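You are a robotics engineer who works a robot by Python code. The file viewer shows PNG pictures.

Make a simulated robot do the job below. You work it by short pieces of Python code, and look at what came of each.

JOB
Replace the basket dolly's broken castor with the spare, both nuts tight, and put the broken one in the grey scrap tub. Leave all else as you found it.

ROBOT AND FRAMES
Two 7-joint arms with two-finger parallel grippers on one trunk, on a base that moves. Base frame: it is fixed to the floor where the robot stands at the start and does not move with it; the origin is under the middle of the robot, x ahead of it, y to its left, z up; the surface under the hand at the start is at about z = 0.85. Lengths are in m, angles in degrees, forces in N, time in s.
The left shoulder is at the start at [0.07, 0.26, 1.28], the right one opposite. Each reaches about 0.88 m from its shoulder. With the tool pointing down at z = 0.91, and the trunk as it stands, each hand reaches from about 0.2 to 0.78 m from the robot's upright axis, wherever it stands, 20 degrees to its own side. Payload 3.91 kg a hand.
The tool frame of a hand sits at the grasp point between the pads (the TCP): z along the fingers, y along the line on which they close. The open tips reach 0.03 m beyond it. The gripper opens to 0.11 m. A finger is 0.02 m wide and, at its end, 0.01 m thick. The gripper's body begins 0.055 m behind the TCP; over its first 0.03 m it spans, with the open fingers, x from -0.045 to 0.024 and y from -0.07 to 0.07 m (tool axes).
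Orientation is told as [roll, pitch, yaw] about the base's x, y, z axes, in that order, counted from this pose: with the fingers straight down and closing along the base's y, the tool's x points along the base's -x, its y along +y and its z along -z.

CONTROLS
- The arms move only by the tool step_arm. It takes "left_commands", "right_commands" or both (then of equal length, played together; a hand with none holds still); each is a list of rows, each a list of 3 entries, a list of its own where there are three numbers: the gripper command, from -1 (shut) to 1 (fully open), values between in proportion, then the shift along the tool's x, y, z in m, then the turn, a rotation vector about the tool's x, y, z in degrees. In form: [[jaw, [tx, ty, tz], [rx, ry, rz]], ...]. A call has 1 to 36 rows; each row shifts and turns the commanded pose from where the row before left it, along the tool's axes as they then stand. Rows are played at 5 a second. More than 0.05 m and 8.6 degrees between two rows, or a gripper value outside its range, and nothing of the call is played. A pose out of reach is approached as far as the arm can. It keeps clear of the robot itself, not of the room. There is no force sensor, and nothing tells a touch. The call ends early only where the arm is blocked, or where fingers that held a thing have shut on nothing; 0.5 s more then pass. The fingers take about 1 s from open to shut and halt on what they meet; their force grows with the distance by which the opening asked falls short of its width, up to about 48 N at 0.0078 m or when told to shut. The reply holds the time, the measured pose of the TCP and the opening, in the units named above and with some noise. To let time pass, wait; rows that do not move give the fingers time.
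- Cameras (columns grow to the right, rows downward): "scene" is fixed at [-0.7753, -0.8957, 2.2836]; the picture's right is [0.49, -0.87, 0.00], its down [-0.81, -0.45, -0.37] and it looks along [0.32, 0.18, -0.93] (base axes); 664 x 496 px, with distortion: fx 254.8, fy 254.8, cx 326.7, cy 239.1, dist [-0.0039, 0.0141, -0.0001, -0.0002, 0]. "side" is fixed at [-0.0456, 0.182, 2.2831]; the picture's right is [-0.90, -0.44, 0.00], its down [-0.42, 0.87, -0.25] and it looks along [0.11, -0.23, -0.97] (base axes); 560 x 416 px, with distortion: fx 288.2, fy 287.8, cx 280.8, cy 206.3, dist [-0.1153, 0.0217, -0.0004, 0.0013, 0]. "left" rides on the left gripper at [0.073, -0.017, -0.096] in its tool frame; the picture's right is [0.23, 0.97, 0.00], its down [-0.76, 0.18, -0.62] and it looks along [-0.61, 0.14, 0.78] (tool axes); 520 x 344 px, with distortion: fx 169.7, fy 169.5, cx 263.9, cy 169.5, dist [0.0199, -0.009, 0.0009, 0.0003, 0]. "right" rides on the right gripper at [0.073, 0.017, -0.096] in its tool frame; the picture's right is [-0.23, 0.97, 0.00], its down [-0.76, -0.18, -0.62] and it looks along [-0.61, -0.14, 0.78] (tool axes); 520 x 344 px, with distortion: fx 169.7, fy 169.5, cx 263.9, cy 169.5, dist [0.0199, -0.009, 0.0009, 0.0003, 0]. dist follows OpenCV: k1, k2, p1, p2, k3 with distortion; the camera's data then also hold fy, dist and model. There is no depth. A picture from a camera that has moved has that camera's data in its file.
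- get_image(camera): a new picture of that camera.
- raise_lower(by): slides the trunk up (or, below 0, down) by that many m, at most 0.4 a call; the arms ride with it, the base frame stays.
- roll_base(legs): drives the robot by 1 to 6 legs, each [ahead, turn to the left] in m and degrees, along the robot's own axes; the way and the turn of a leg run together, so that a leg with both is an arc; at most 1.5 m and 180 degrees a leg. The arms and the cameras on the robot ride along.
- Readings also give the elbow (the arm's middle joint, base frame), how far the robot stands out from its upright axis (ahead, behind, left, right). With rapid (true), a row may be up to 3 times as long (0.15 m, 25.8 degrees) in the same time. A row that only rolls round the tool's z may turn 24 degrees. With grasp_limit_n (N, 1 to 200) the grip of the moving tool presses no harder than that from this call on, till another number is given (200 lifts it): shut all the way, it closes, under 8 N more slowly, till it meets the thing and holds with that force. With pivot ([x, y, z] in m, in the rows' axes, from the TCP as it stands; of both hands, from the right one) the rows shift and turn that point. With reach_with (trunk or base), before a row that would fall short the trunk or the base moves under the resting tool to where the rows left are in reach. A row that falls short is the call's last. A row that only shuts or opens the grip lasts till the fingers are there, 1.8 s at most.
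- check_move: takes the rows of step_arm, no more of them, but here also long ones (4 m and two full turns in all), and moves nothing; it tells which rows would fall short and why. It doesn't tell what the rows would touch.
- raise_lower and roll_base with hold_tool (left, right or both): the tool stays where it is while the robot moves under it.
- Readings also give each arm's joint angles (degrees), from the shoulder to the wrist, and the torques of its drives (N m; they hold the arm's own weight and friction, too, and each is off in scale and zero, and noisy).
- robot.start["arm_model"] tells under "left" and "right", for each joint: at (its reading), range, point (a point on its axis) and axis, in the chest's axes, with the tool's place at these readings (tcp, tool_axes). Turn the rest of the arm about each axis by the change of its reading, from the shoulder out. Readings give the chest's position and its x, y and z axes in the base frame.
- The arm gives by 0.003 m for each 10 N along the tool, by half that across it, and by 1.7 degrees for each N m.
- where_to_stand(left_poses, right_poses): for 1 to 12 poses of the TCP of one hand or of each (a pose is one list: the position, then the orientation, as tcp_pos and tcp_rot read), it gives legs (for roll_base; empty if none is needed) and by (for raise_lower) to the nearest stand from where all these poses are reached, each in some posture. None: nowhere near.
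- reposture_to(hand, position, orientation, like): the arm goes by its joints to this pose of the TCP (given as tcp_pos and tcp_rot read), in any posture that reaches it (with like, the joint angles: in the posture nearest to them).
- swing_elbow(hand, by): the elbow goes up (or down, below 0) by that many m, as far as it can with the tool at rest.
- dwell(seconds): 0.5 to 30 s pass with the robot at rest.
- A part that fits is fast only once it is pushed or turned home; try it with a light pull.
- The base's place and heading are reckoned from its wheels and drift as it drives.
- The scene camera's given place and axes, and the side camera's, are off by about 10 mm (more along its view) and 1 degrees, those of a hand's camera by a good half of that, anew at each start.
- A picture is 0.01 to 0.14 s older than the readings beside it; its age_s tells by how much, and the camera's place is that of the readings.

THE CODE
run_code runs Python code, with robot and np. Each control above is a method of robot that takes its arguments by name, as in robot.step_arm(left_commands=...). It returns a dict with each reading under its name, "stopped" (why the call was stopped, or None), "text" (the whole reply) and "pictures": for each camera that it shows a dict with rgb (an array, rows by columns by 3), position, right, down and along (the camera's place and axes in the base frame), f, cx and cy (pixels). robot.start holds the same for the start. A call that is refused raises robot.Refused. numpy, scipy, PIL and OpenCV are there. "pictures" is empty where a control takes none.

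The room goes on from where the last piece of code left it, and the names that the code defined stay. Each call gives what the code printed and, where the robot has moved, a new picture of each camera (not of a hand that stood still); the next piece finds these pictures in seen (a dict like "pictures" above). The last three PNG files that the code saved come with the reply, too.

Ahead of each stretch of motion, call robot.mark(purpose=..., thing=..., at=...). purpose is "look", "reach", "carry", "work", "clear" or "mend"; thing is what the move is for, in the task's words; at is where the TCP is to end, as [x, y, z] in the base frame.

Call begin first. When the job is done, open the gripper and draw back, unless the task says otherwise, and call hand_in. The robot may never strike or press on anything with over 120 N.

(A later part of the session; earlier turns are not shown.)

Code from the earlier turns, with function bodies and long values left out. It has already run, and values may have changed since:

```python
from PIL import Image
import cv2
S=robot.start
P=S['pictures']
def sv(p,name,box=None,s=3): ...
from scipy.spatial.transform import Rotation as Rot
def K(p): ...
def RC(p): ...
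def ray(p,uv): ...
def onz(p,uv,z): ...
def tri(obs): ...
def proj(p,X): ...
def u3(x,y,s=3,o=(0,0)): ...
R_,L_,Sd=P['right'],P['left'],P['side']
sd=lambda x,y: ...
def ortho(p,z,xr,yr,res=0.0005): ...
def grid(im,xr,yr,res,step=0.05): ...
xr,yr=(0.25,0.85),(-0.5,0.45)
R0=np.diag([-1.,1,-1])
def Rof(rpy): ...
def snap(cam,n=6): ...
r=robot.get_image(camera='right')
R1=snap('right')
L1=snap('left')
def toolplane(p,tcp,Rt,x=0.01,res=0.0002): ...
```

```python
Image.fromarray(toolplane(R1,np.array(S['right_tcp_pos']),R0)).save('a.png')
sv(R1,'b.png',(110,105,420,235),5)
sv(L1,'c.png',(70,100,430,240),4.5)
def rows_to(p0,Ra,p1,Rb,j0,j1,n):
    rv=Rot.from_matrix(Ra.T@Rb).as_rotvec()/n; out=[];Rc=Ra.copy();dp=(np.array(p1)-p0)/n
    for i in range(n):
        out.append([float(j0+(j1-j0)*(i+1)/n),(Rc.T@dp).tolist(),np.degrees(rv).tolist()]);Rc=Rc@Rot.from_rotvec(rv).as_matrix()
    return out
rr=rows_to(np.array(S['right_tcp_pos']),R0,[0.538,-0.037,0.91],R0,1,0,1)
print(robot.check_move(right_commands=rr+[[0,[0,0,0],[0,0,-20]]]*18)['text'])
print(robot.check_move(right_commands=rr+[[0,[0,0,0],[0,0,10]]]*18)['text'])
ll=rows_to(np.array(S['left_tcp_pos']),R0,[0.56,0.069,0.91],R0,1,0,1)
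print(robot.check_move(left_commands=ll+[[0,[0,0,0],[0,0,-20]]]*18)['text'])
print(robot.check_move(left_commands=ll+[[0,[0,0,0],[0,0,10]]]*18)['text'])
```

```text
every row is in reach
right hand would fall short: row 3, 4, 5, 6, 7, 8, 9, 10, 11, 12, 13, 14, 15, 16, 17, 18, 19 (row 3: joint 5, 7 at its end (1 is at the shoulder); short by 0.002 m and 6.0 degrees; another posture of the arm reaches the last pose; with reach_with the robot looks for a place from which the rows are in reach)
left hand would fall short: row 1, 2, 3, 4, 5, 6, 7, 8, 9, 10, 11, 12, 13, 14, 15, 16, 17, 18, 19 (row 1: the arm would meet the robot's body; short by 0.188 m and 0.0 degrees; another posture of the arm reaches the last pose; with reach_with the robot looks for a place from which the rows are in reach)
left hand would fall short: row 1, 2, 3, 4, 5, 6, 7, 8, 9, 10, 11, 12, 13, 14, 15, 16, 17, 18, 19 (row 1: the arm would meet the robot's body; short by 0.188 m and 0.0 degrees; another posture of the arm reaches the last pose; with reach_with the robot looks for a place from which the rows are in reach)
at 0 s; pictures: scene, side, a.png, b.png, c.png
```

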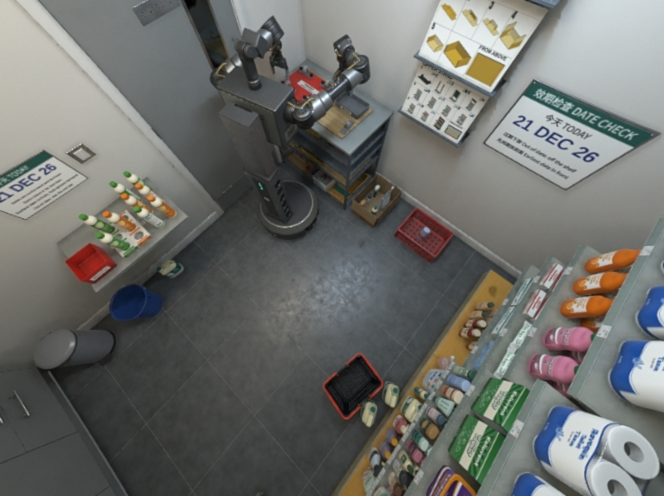

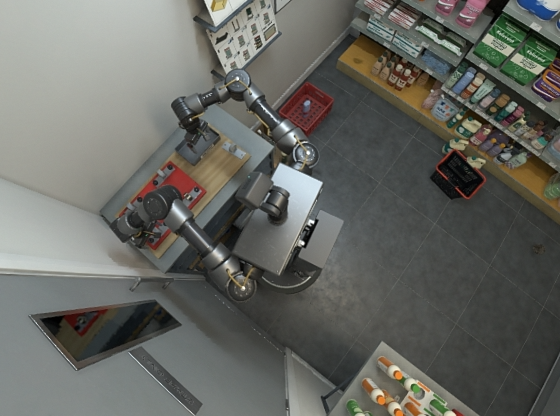

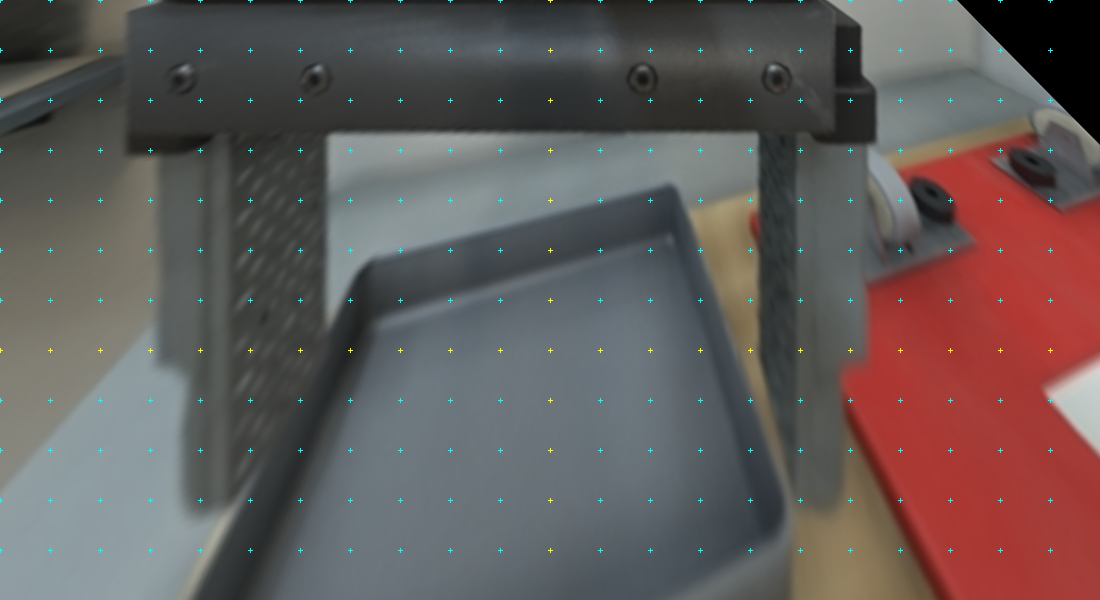

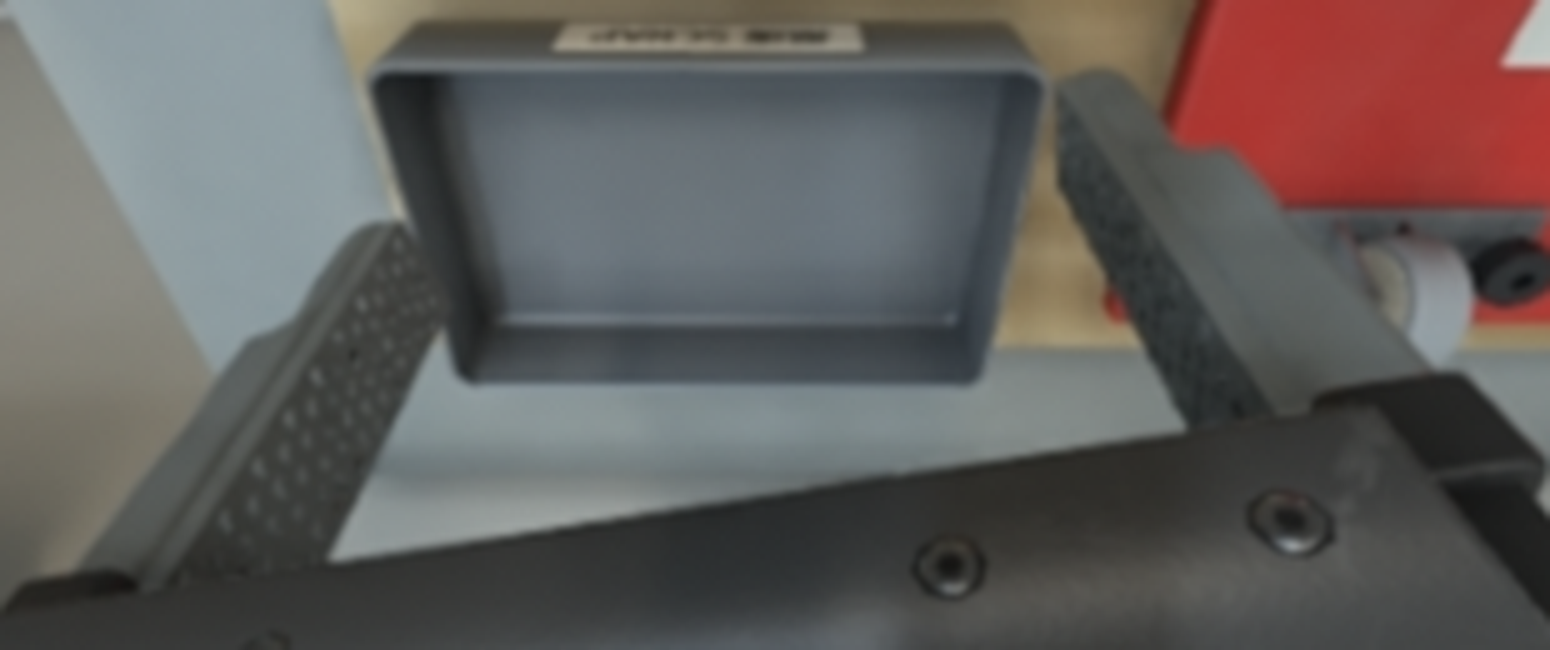

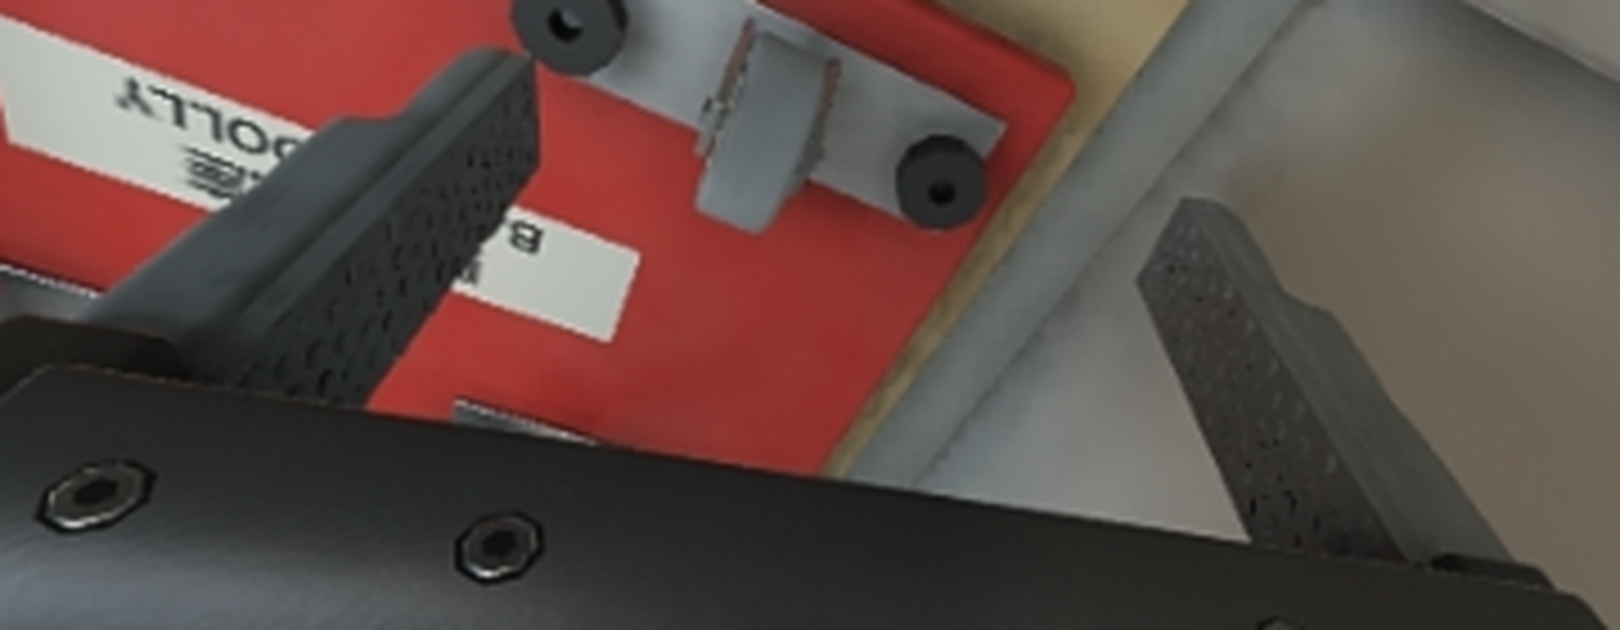

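```python
def orth(M):
    u,s,vt=np.linalg.svd(M);return u@vt
RCT={'right':orth(R0.T@np.array([[0.2271,0.9739,0],[0.7614,-0.1776,0.6234],[0.6072,-0.1416,-0.782]]).T),
     'left':orth(R0.T@np.array([[-0.2271,0.9739,0],[0.7614,0.1776,0.6234],[0.6072,0.1416,-0.782]]).T)}
PCT={'right':np.array([0.073,0.017,-0.096]),'left':np.array([0.073,-0.017,-0.096])}
CAL={'right':np.array([-0.0022,0.0064,0.001,0,0,0]),'left':np.array([-0.009,0.0027,0.0064,0,0,0])}
def cor(p,h='right',c=None):
    c=CAL[h] if c is None else c
    Rc=orth(RC(p));Rt=Rc@RCT[h].T;q=dict(p)
    q['position']=p['position']+Rt@c[:3];Rn=Rt@Rot.from_rotvec(c[3:]).as_matrix()@RCT[h]
    q['right'],q['down'],q['along']=Rn.T;return q
Rc,Lc=cor(R1),cor(L1,'left')
r10=lambda x,y:u3(x,y,10,(370,0)); l5=lambda x,y:u3(x,y,5)
print('nutB',tri([(Rc,r10(1318,279)),(Lc,l5(370,259))]))
print('plate c',tri([(Rc,r10(1386,70)),(Lc,l5(494,167))]),tri([(Rc,r10(1163,477)),(Lc,l5(510,381))]))
print('label c1',tri([(Rc,u3(1277,268)),(Lc,l5(327,509))]))
print('label c2',tri([(Rc,u3(1231,353)),(Lc,l5(359,657))]))
for z in(0.885,0.89,0.895): print(z,onz(Rc,r10(428,241),z),onz(Rc,r10(1318,279),z),onz(Lc,l5(370,259),z))
for tgt in ([0.56,0.072,0.91],[0.538,-0.033,0.91]):
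    rr=rows_to(np.array(S['right_tcp_pos']),R0,tgt,R0,1,0,1)
    print(robot.check_move(right_commands=rr+[[0,[0,0,0],[0,0,-20]]]*19)['text'])
    print(robot.check_move(right_commands=rr+[[0,[0,0,0],[0,0,5]]]*8)['text'])
```

```text
nutB (array([0.5647, 0.0756, 0.8947]), [0.0009, 0.0009])
plate c (array([0.5461, 0.0922, 0.8778]), [0.0012, 0.0012]) (array([0.5885, 0.0827, 0.8784]), [0.0007, 0.0007])
label c1 (array([0.632 , 0.0234, 0.8735]), [0.0015, 0.0015])
label c2 (array([0.6764, 0.0133, 0.8737]), [0.0014, 0.0014])
0.885 [ 0.539  -0.0274  0.885 ] [0.5658 0.0856 0.885 ] [0.5683 0.067  0.885 ]
0.89 [ 0.5384 -0.0307  0.89  ] [0.5647 0.0803 0.89  ] [0.5669 0.0714 0.89  ]
0.895 [ 0.5378 -0.0339  0.895 ] [0.5637 0.075  0.895 ] [0.5655 0.0758 0.895 ]
right hand would fall short: row 19, 20 (row 19: joint 2, 7 at its end (1 is at the shoulder); short by 0.002 m and 3.0 degrees; another posture of the arm reaches the last pose; with reach_with the robot looks for a place from which the rows are in reach)
right hand would fall short: row 9 (row 9: joint 2, 5, 7 at its end (1 is at the shoulder); short by 0.002 m and 5.0 degrees; the last pose is in reach with the trunk moved by 0.05 m; with reach_with the robot looks for a place from which the rows are in reach)
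right hand would fall short: row 20 (row 20: joint 3, 7 at its end (1 is at the shoulder); short by 0.001 m and 19.0 degrees; another posture of the arm reaches the last pose; with reach_with the robot looks for a place from which the rows are in reach)
right hand would fall short: row 5, 6, 7, 8, 9 (row 5: joint 5, 7 at its end (1 is at the shoulder); short by 0.002 m and 6.0 degrees; another posture of the arm reaches the last pose; with reach_with the robot looks for a place from which the rows are in reach)
at 0 s; pictures: scene, side
```

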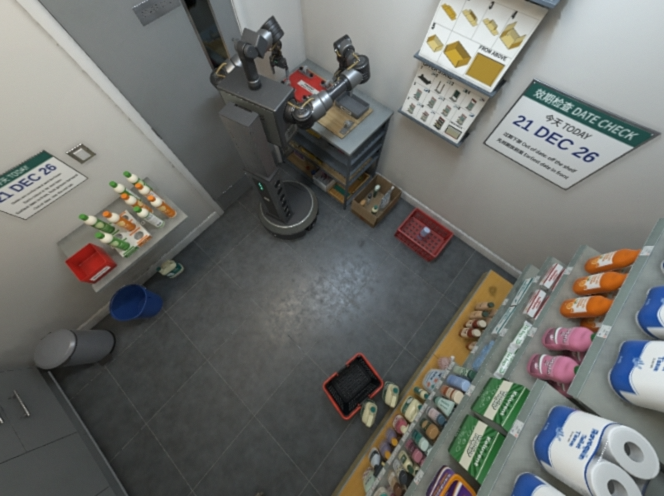

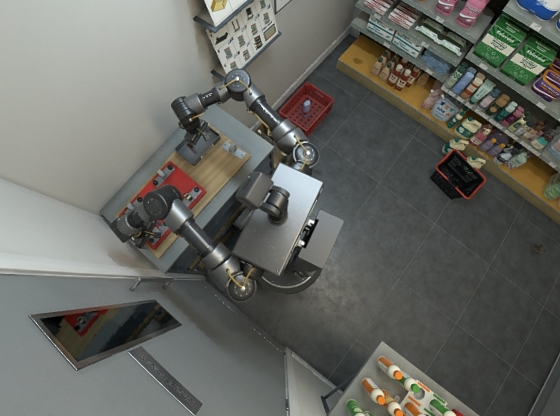

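```python
class St: pass
st=St(); st.p=np.array(S['right_tcp_pos']);st.yaw=0.;st.j=1.
def J(w): return float(np.clip(2*w/0.11-1,-1,1))
def Ry(yaw): return Rof([0,0,yaw])
def plan(segs):
    # segs: (pos or None, yaw or None, jaw or None, n)
    p,yaw,j=st.p.copy(),st.yaw,st.j;rows=[]
    for (p1,y1,j1,n) in segs:
        p1=p if p1 is None else np.array(p1,float);y1=yaw if y1 is None else y1;j1=j if j1 is None else j1
        for i in range(n):
            yc=yaw+(y1-yaw)*i/n
            rows.append([float(j+(j1-j)*(i+1)/n),(Ry(yc).T@((p1-p)/n)).tolist(),[0,0,float(-(y1-yaw)/n)]])
        p,yaw,j=p1,y1,j1
    return rows,(p,yaw,j)
LOG=[]
def show(r):
    print('t',r['clock'],'stop',r['stopped'],'pos',r['right_tcp_pos'],'rot',r['right_tcp_rot'],'open',r['right_opening'],'| cmd',st.p,st.yaw)
    print('   q',r['right_joint angles'],'tau',r['right_joint torques'],'chest',r['chest position'])
def go(segs,**kw):
    rows,e=plan(segs);r=robot.step_arm(right_commands=rows,**kw);st.p,st.yaw,st.j=e;LOG.append(r);show(r)
    if r['stopped']: print(r['text'])
    return r
A=np.array([0.5385,-0.034]);B=np.array([0.5645,0.0755])
robot.mark(purpose='reach',thing='first nut of the broken castor',at=[0.5385,-0.034,0.911])
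r=go([([*A,0.975],None,J(0.044),6)])
print(r['text'])
R2=snap('right');L2=snap('left')
sv(R2,'a.png');sv(L2,'b.png')
```

```text
t 1.9 stop None pos [0.5393, -0.0326, 0.9773] rot [-0.1, 0.1, -0.2] open 0.0442 | cmd [ 0.5385 -0.034   0.975 ] 0.0
   q [96.7, 1.1, -110.7, 81.4, -70.8, 9.6, 170.9] tau [19.03, -0.77, 2.93, -0.03, 0.17, -0.01, 0.25] chest [0.0009, -0.0004, 1.2794]
clock: 1.9
left_tcp_pos: [0.5725, 0.2669, 1.0098]
left_tcp_rot: [0.0, 0.0, 0.0]
left_opening: 0.1099
left_joint angles: [110.9, -23.5, 132.5, 91.7, 55.7, 18.2, -156.5]
left_joint torques: [24.03, 2.66, -5.27, -2.28, 0.12, -0.02, -0.05]
left_elbow: [0.4092, 0.1307, 1.3897]
right_tcp_pos: [0.5393, -0.0326, 0.9773]
right_tcp_rot: [-0.1, 0.1, -0.2]
right_opening: 0.0442
right_joint angles: [96.7, 1.1, -110.7, 81.4, -70.8, 9.6, 170.9]
right_joint torques: [19.03, -0.77, 2.93, -0.03, 0.17, -0.01, 0.25]
right_elbow: [0.4474, -0.2374, 1.3111]
right joints allow a turn about the tool's z of: [0.0, -360.0]
trunk travel left (down, up): [-0.79, 0.15]
robot x, y, heading: [0.0011, -0.0034, 0.1]
stands out: [0.624, 0.284, 0.338, 0.327]
chest position: [0.0009, -0.0004, 1.2794]
chest axes: [[1.0, -0.0001, -0.0001], [0.0001, 1.0, 0.0006], [0.0001, -0.0006, 1.0]]
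at 2 s; pictures: scene, right, side, a.png, b.png
```

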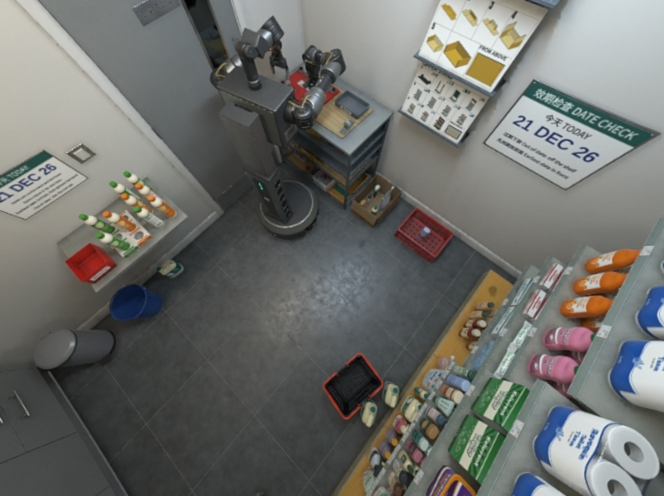

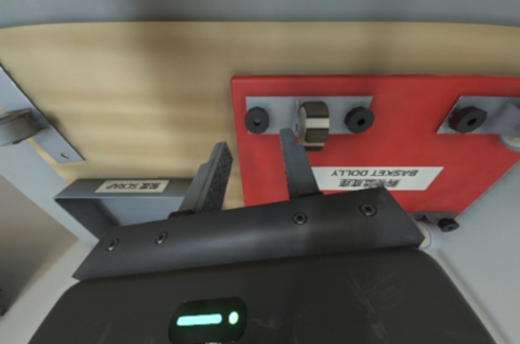

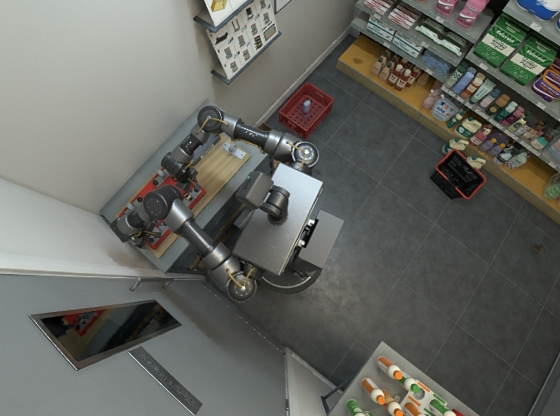

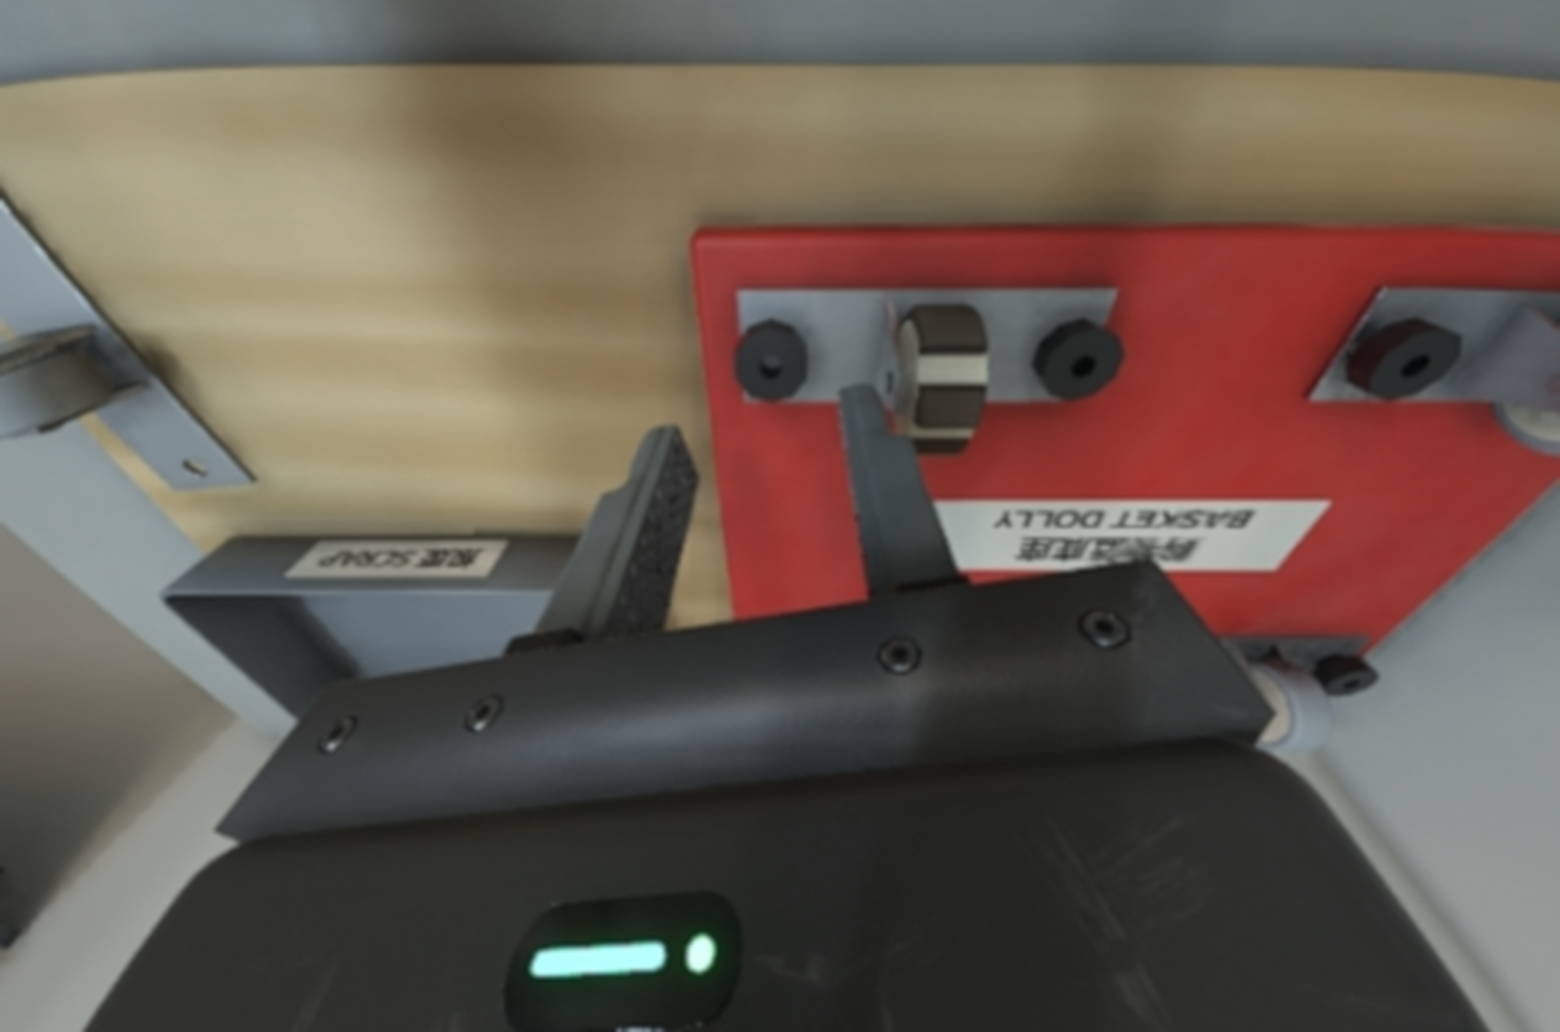

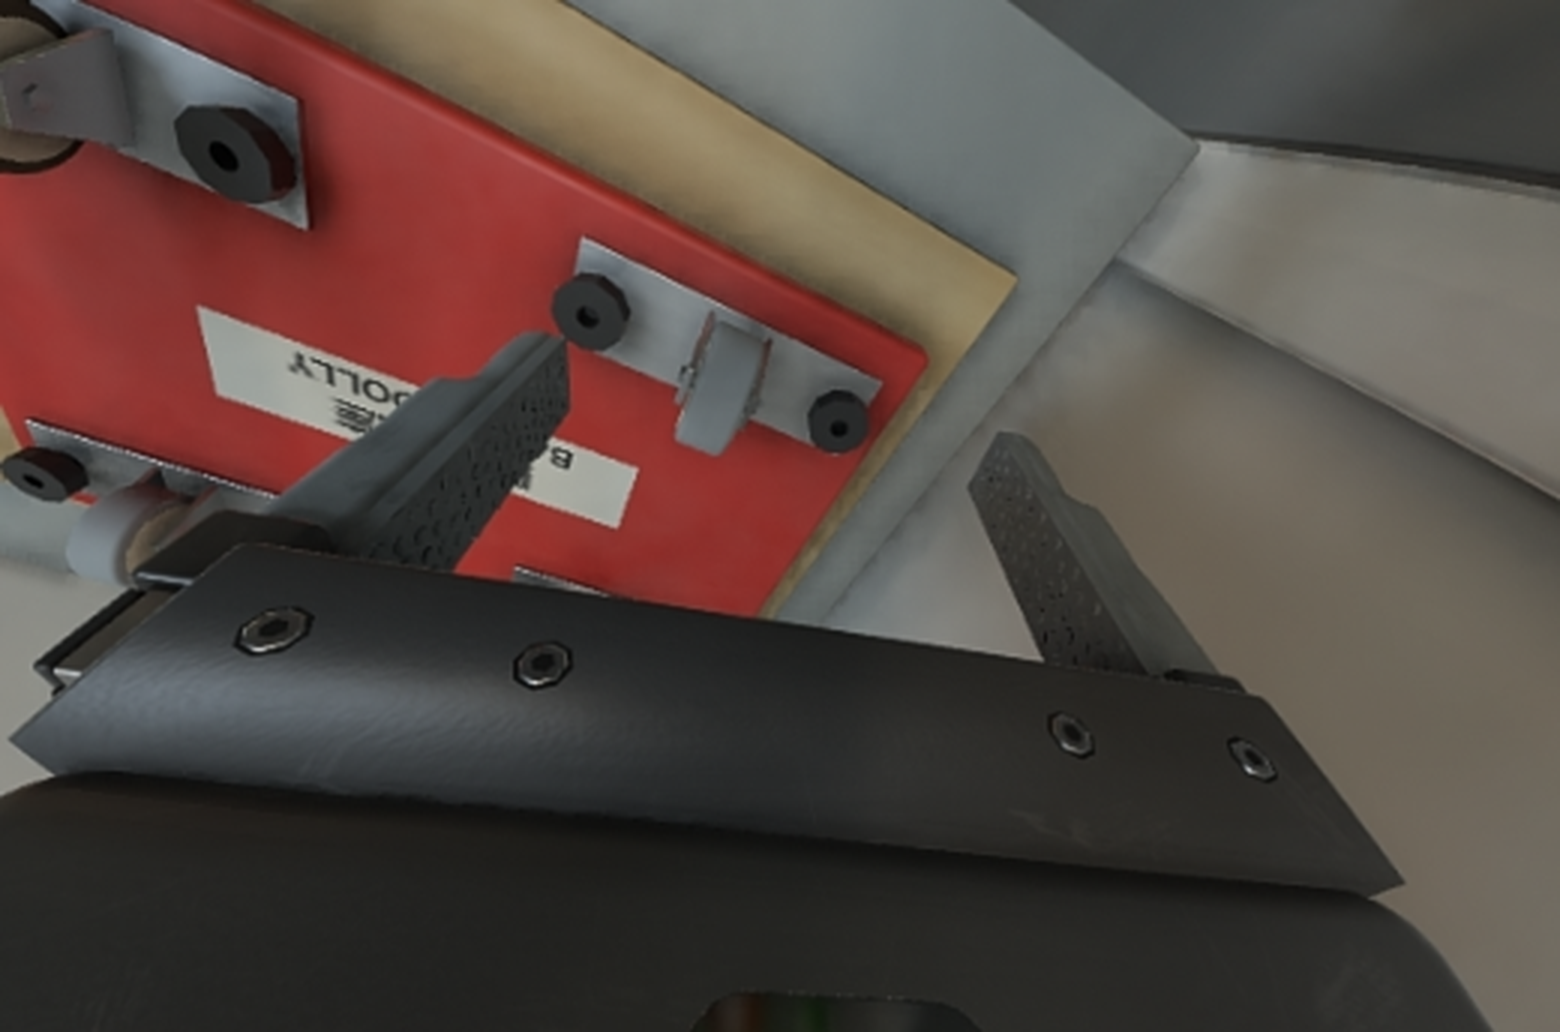

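```python
print(R2['position'],r['pictures']['right']['position'],seen['right']['position'],L2['position'])
print([robot.get_image(camera='right')['pictures']['right']['position'] for _ in range(3)])
AM=S['arm_model']['right']
def fk(q):
    T=np.eye(4)
    for a,p0,ax,qq in zip(AM['at'],AM['point'],AM['axis'],q):
        ax=np.array(ax)/np.linalg.norm(ax);Rm=Rot.from_rotvec(ax*np.radians(qq-a)).as_matrix();M=np.eye(4);M[:3,:3]=Rm;M[:3,3]=p0-Rm@np.array(p0);T=T@M
    return T[:3,:3]@np.array(AM['tcp'])+T[:3,3]+[0,0,1.28]
print(fk(r['right_joint angles']))
sv(R2,'a.png',(230,85,390,160),10)
xr,yr=(0.49,0.62),(-0.08,0.12)
Image.fromarray(grid(ortho(cor(R2),0.895,xr,yr,0.00015),xr,yr,0.00015,0.01)).save('b.png')
```

```text
Traceback (most recent call last):
  File "code7", line 2, in <module>
    print(R2['position'],r['pictures']['right']['position'],seen['right']['position'],L2['position'])
                         ~~~~~~~~~~~~~^^^^^^^^^
KeyError: 'right'
at 2 s; pictures: none, as the robot has not moved
```

```python
print(R2['position'],r['pictures'].keys(),L2['position'])
print([robot.get_image(camera='right')['pictures']['right']['position'] for _ in range(3)])
AM=S['arm_model']['right']
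def fk(q):
    T=np.eye(4)
    for a,p0,ax,qq in zip(AM['at'],AM['point'],AM['axis'],q):
        ax=np.array(ax)/np.linalg.norm(ax);Rm=Rot.from_rotvec(ax*np.radians(qq-a)).as_matrix();M=np.eye(4);M[:3,:3]=Rm;M[:3,3]=p0-Rm@np.array(p0);T=T@M
    return T[:3,:3]@np.array(AM['tcp'])+T[:3,3]+[0,0,1.28]
print(fk(r['right_joint angles']))
sv(R2,'a.png',(230,85,390,160),10)
xr,yr=(0.49,0.62),(-0.08,0.12)
Image.fromarray(grid(ortho(cor(R2),0.895,xr,yr,0.00015),xr,yr,0.00015,0.01)).save('b.png')
Image.fromarray(grid(ortho(cor(R1),0.895,xr,yr,0.00015),xr,yr,0.00015,0.01)).save('c.png')
```

```text
[ 0.4678 -0.0146  1.0717] dict_keys([]) [0.5005 0.2518 1.1058]
[array([ 0.4678, -0.0146,  1.0717]), array([ 0.4678, -0.0146,  1.0717]), array([ 0.4678, -0.0146,  1.0717])]
[ 0.5383 -0.0324  0.9762]
at 2 s; pictures: a.png, b.png, c.png
```

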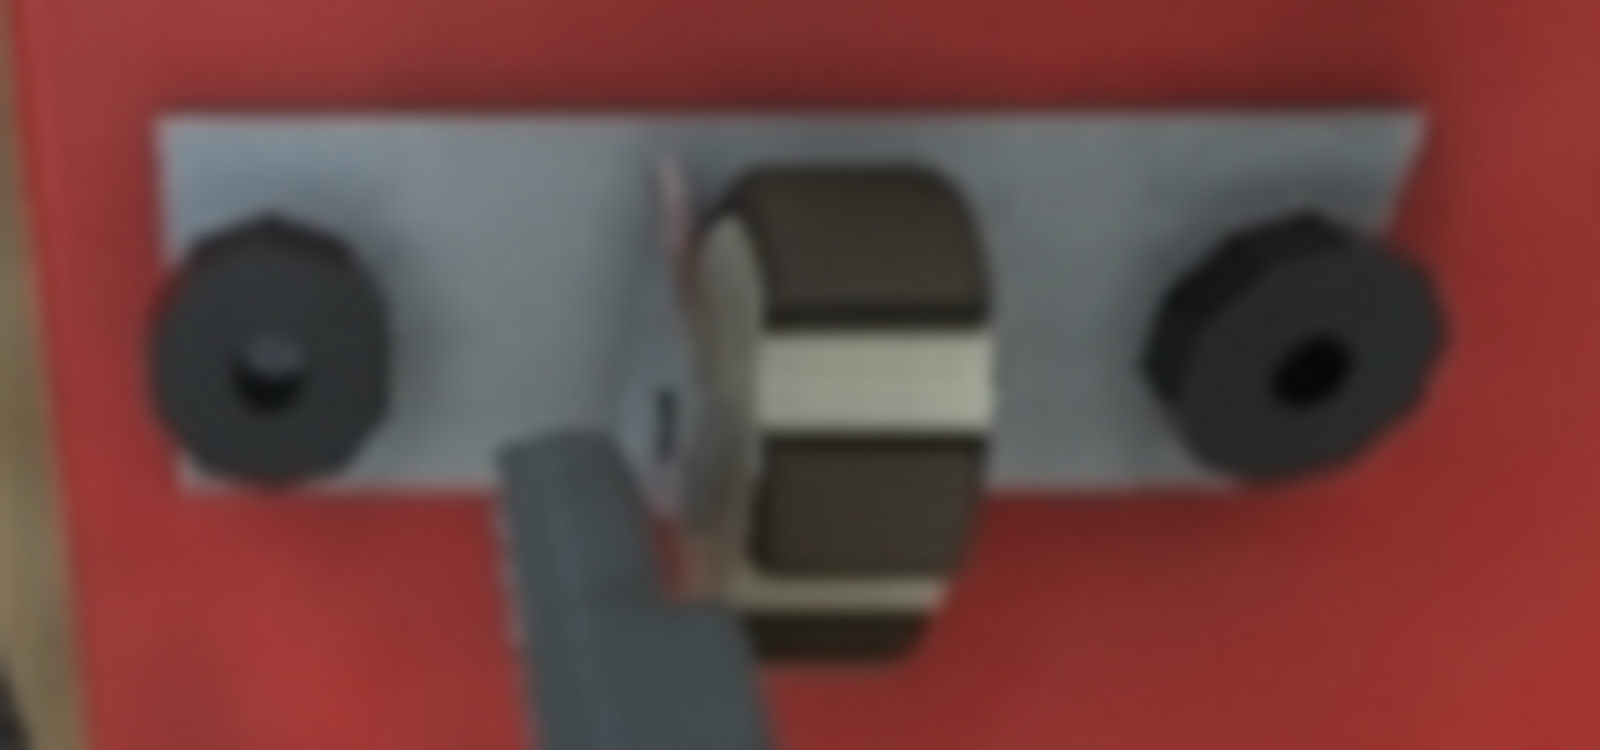

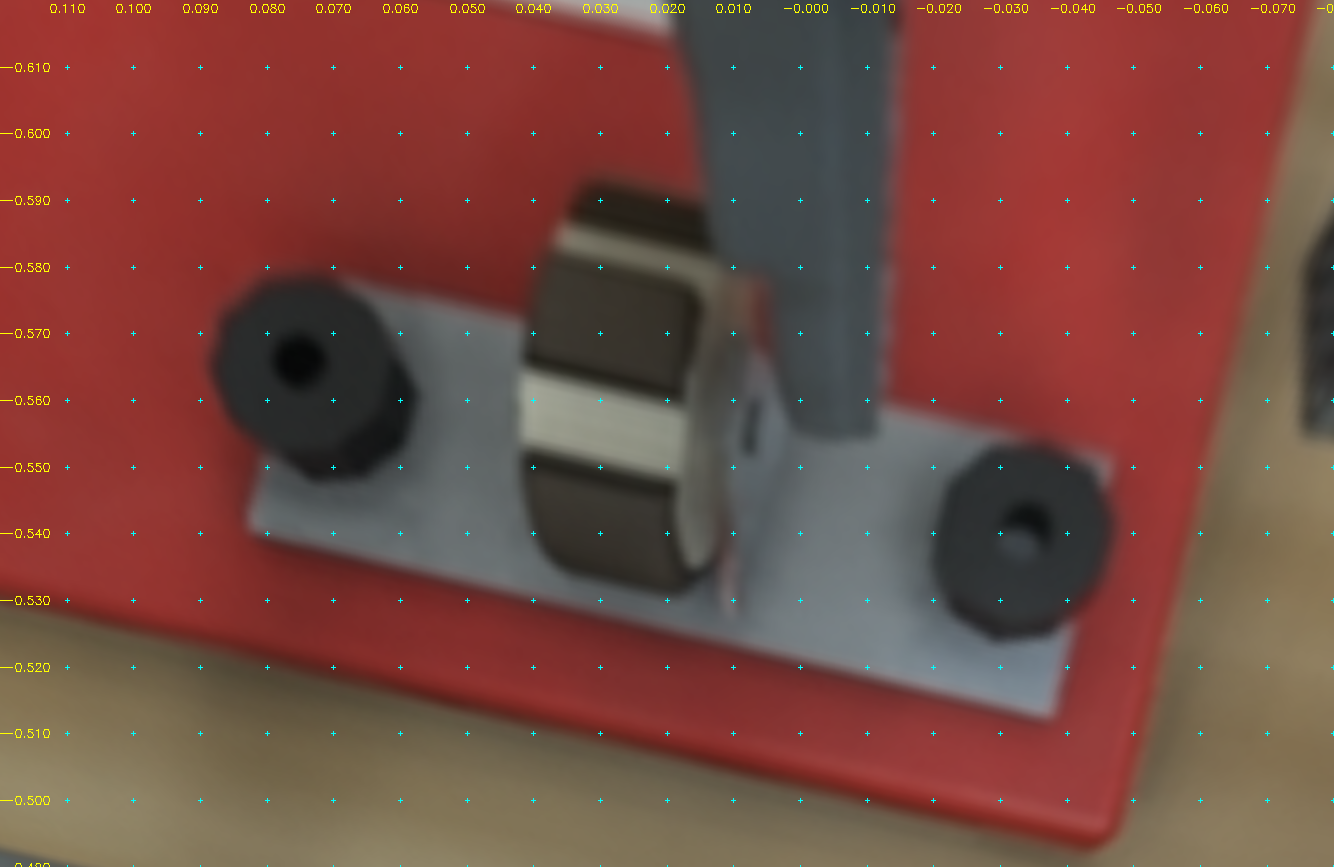

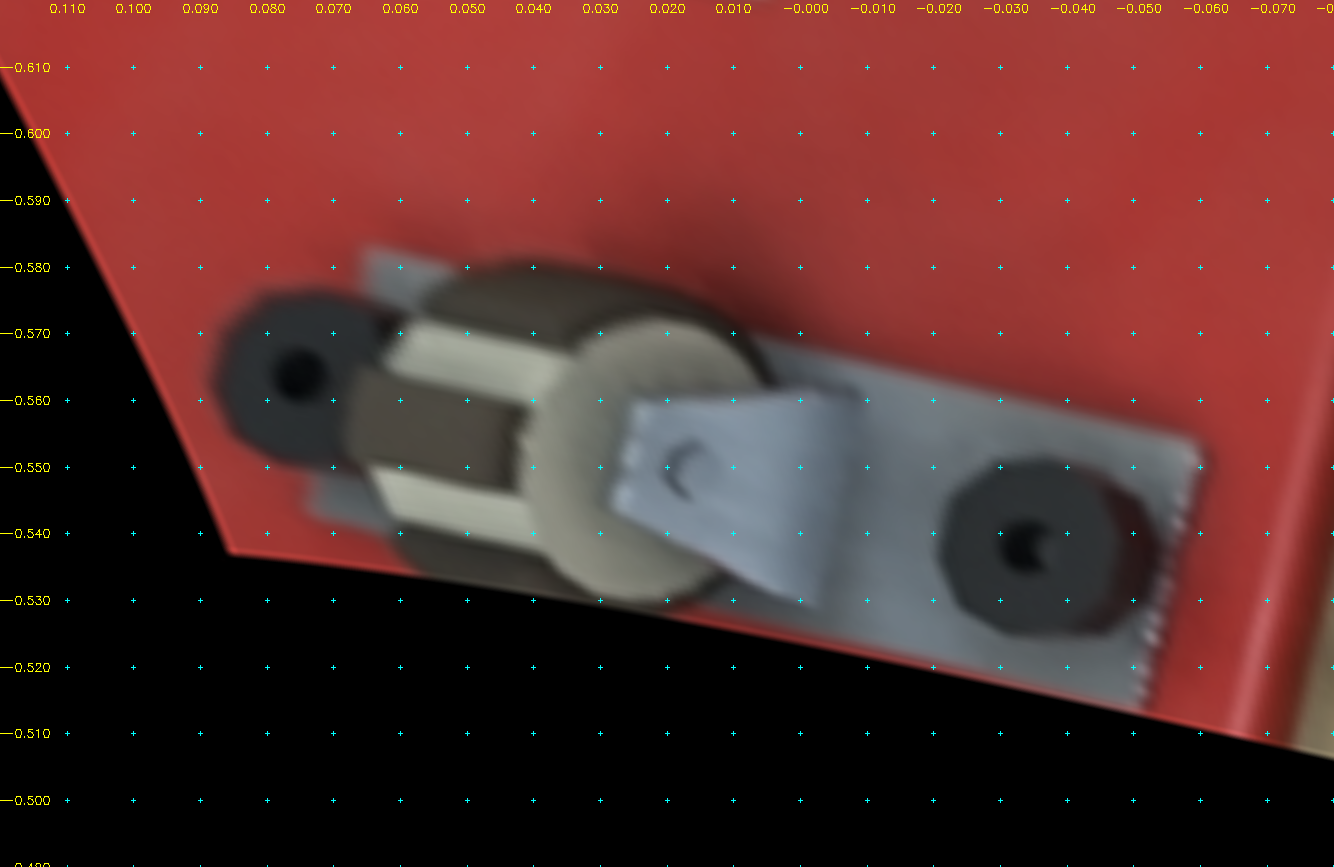

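```python
st.p=np.array([0.5395,-0.0322,0.9764])
A=np.array([0.5389,-0.0340])
def camT(c=None):
    c=CAL['right'] if c is None else c
    q=dict(R1);q['position']=PCT['right']+c[:3];q['right'],q['down'],q['along']=(Rot.from_rotvec(c[3:]).as_matrix()@RCT['right']).T;return q
def camAt(p,pos,Rt,c=None):
    t=camT(c);q=dict(p);q['position']=pos+Rt@t['position'];q['right'],q['down'],q['along']=(Rt@RC(t)).T;return q
SH={}
def shot(name,n=6):
    p=snap('right',n);r=LOG[-1]
    Rt=orth(RC(p))@RCT['right'].T
    p['tc']=p['position']-Rt@PCT['right'];p['Rtc']=Rt;p['tr']=np.array(r['right_tcp_pos']);p['Rtr']=Rof(r['right_tcp_rot']);p['tf']=fk(r['right_joint angles']);p['cmd']=st.p.copy();p['yaw']=st.yaw;p['open']=r['right_opening']
    print('  ',name,'tcp by cam',p['tc'],'read',p['tr'],'fk',p['tf'],'rot',Rot.from_matrix(Rt@R0.T).as_euler('xyz',degrees=True).round(2))
    SH[name]=p;return p
def toolview(p,z,half=0.03,res=0.0001,c=(0,0)):
    # plane z=const in tool frame; image up = -x tool (ahead at yaw 0), left = +y
    t=camT();xs=np.arange(-half,half,res)+c[0];ys=np.arange(half,-half,-res)+c[1]
    Y,X=np.meshgrid(ys,xs);uv=proj(t,np.stack([X.ravel(),Y.ravel(),np.full(X.size,z)],1)).reshape(X.shape+(2,)).astype(np.float32)
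    im=cv2.remap(p['rgb'],uv[...,0],uv[...,1],cv2.INTER_CUBIC)
    im=(255*(im/255.)**0.65).astype(np.uint8)
    for x in np.arange(-0.2,0.2,0.005):
        for y in np.arange(-0.2,0.2,0.005):
            cv2.drawMarker(im,(int(round((half+c[1]-y)/res)),int(round((x-c[0]+half)/res))),(255,255,0) if abs(y)<1e-6 or abs(x)<1e-6 else (0,255,255),0,3)
    return im
r=go([([*A,0.93],None,J(0.038),3),([*A,0.9115],None,None,3)])
p=shot('A0')
sv(p,'a.png',(160,90,400,230),6)
Image.fromarray(toolview(p,0.0165)).save('b.png')
```

```text
t 3.4 stop None pos [0.5385, -0.0359, 0.9127] rot [0.0, 0.2, -0.2] open 0.0373 | cmd [ 0.5389 -0.034   0.9115] 0.0
   q [90.6, 0.0, -114.9, 77.3, -65.9, 5.9, 168.5] tau [18.81, -1.0, 2.79, 0.37, 0.16, 0.05, 0.24] chest [0.0006, 0.0012, 1.2792]
   A0 tcp by cam [ 0.54   -0.0346  0.9112] read [ 0.5385 -0.0359  0.9127] fk [ 0.5382 -0.0351  0.9123] rot [-0.06  0.1  -0.09]
at 3 s; pictures: scene, right, side, a.png, b.png
```

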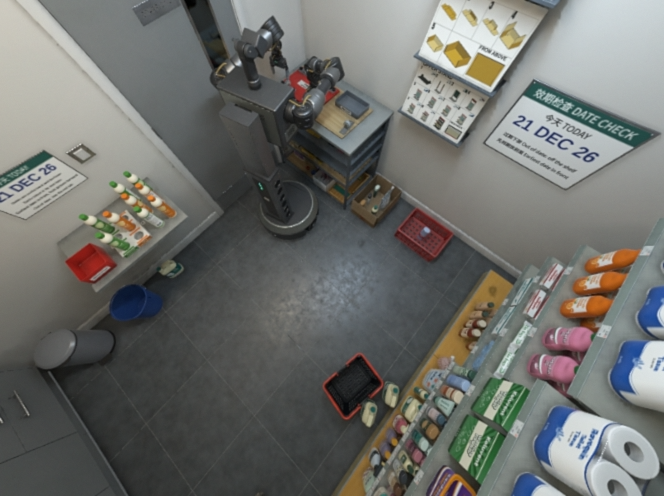

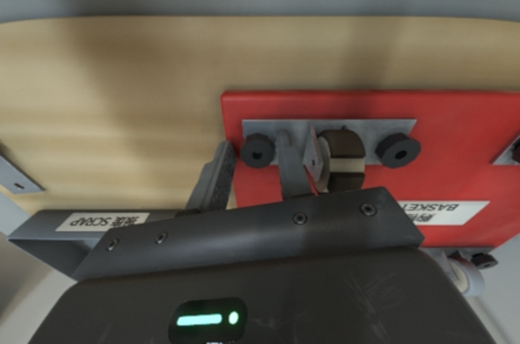

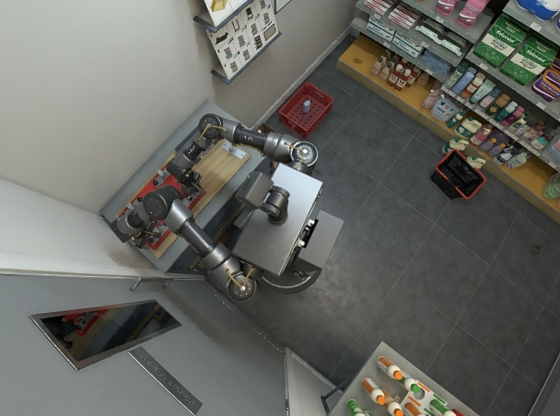

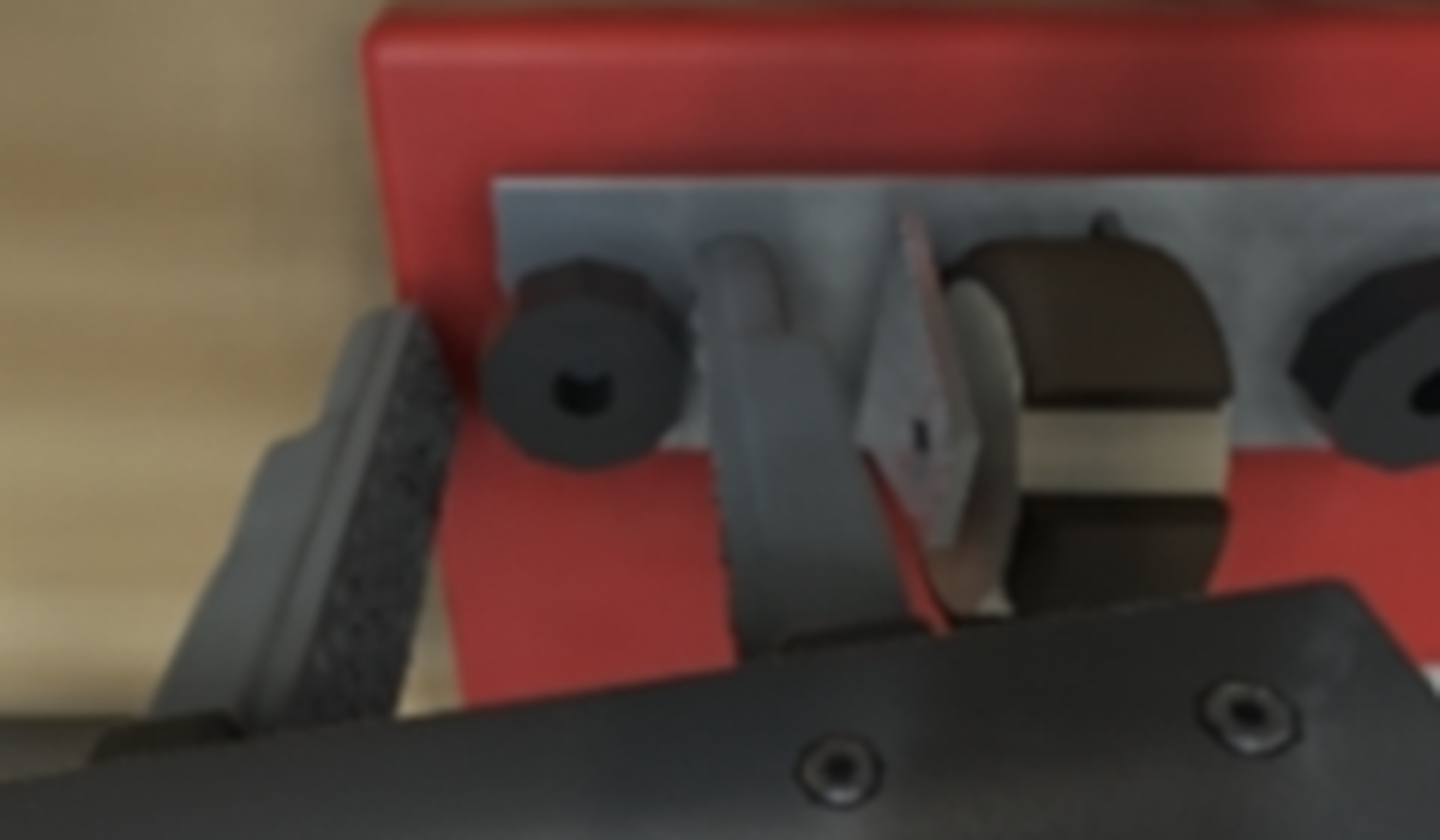

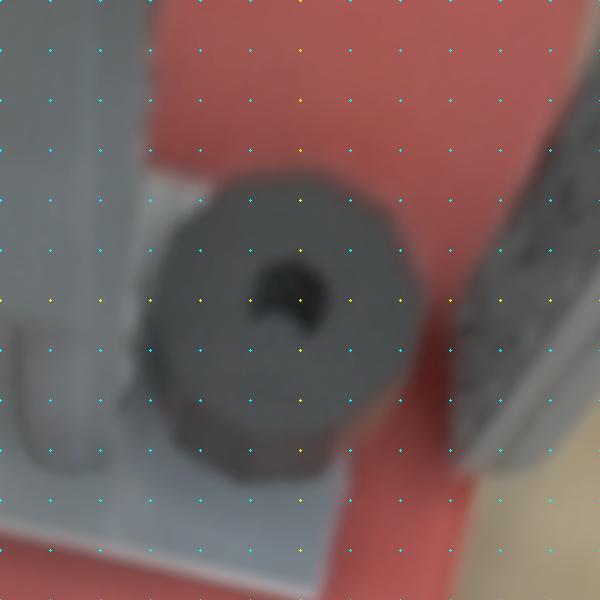

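```python
A=np.array([0.5387,-0.0330])
r=go([([*A,0.9115],22,J(0.032),2),(None,None,-1,1)])
p0=shot('A1')
robot.mark(purpose='work',thing='first nut of the broken castor: unscrew',at=[*A,0.913])
r=go([(None,40,None,3)])
p=shot('A2');L3=snap('left')
Image.fromarray(np.hstack([toolview(p0,0.0165),toolview(p,0.0165)])).save('a.png')
Image.fromarray(np.vstack([L2['rgb'][:170,:340],L3['rgb'][:170,:340]])).resize((1020,1020),Image.LANCZOS).save('b.png')
```

```text
t 4.7 stop None pos [0.5377, -0.0335, 0.9112] rot [0.1, -0.1, 22.0] open 0.0265 | cmd [ 0.5387 -0.033   0.9115] 22
   q [92.1, -0.6, -117.8, 78.2, -62.9, 7.6, 148.0] tau [18.79, 0.57, 1.48, -0.22, -0.71, -0.1, 0.29] chest [0.0002, 0.0014, 1.2792]
   A1 tcp by cam [ 0.5393 -0.033   0.9113] read [ 0.5377 -0.0335  0.9112] fk [ 0.5376 -0.0336  0.9125] rot [ 0.13  0.04 22.13]
t 5.7 stop None pos [0.5376, -0.0332, 0.9124] rot [0.1, -0.1, 39.6] open 0.0259 | cmd [ 0.5387 -0.033   0.9115] 40
   q [93.5, -1.5, -121.2, 78.7, -59.6, 9.3, 132.2] tau [18.66, -0.51, 0.99, 0.31, -0.98, -0.03, -0.13] chest [0.0005, 0.001, 1.2834]
   A2 tcp by cam [ 0.5388 -0.0332  0.9106] read [ 0.5376 -0.0332  0.9124] fk [ 0.5379 -0.0332  0.9105] rot [ 0.09 -0.14 39.5 ]
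at 6 s; pictures: scene, right, side, a.png, b.png
```

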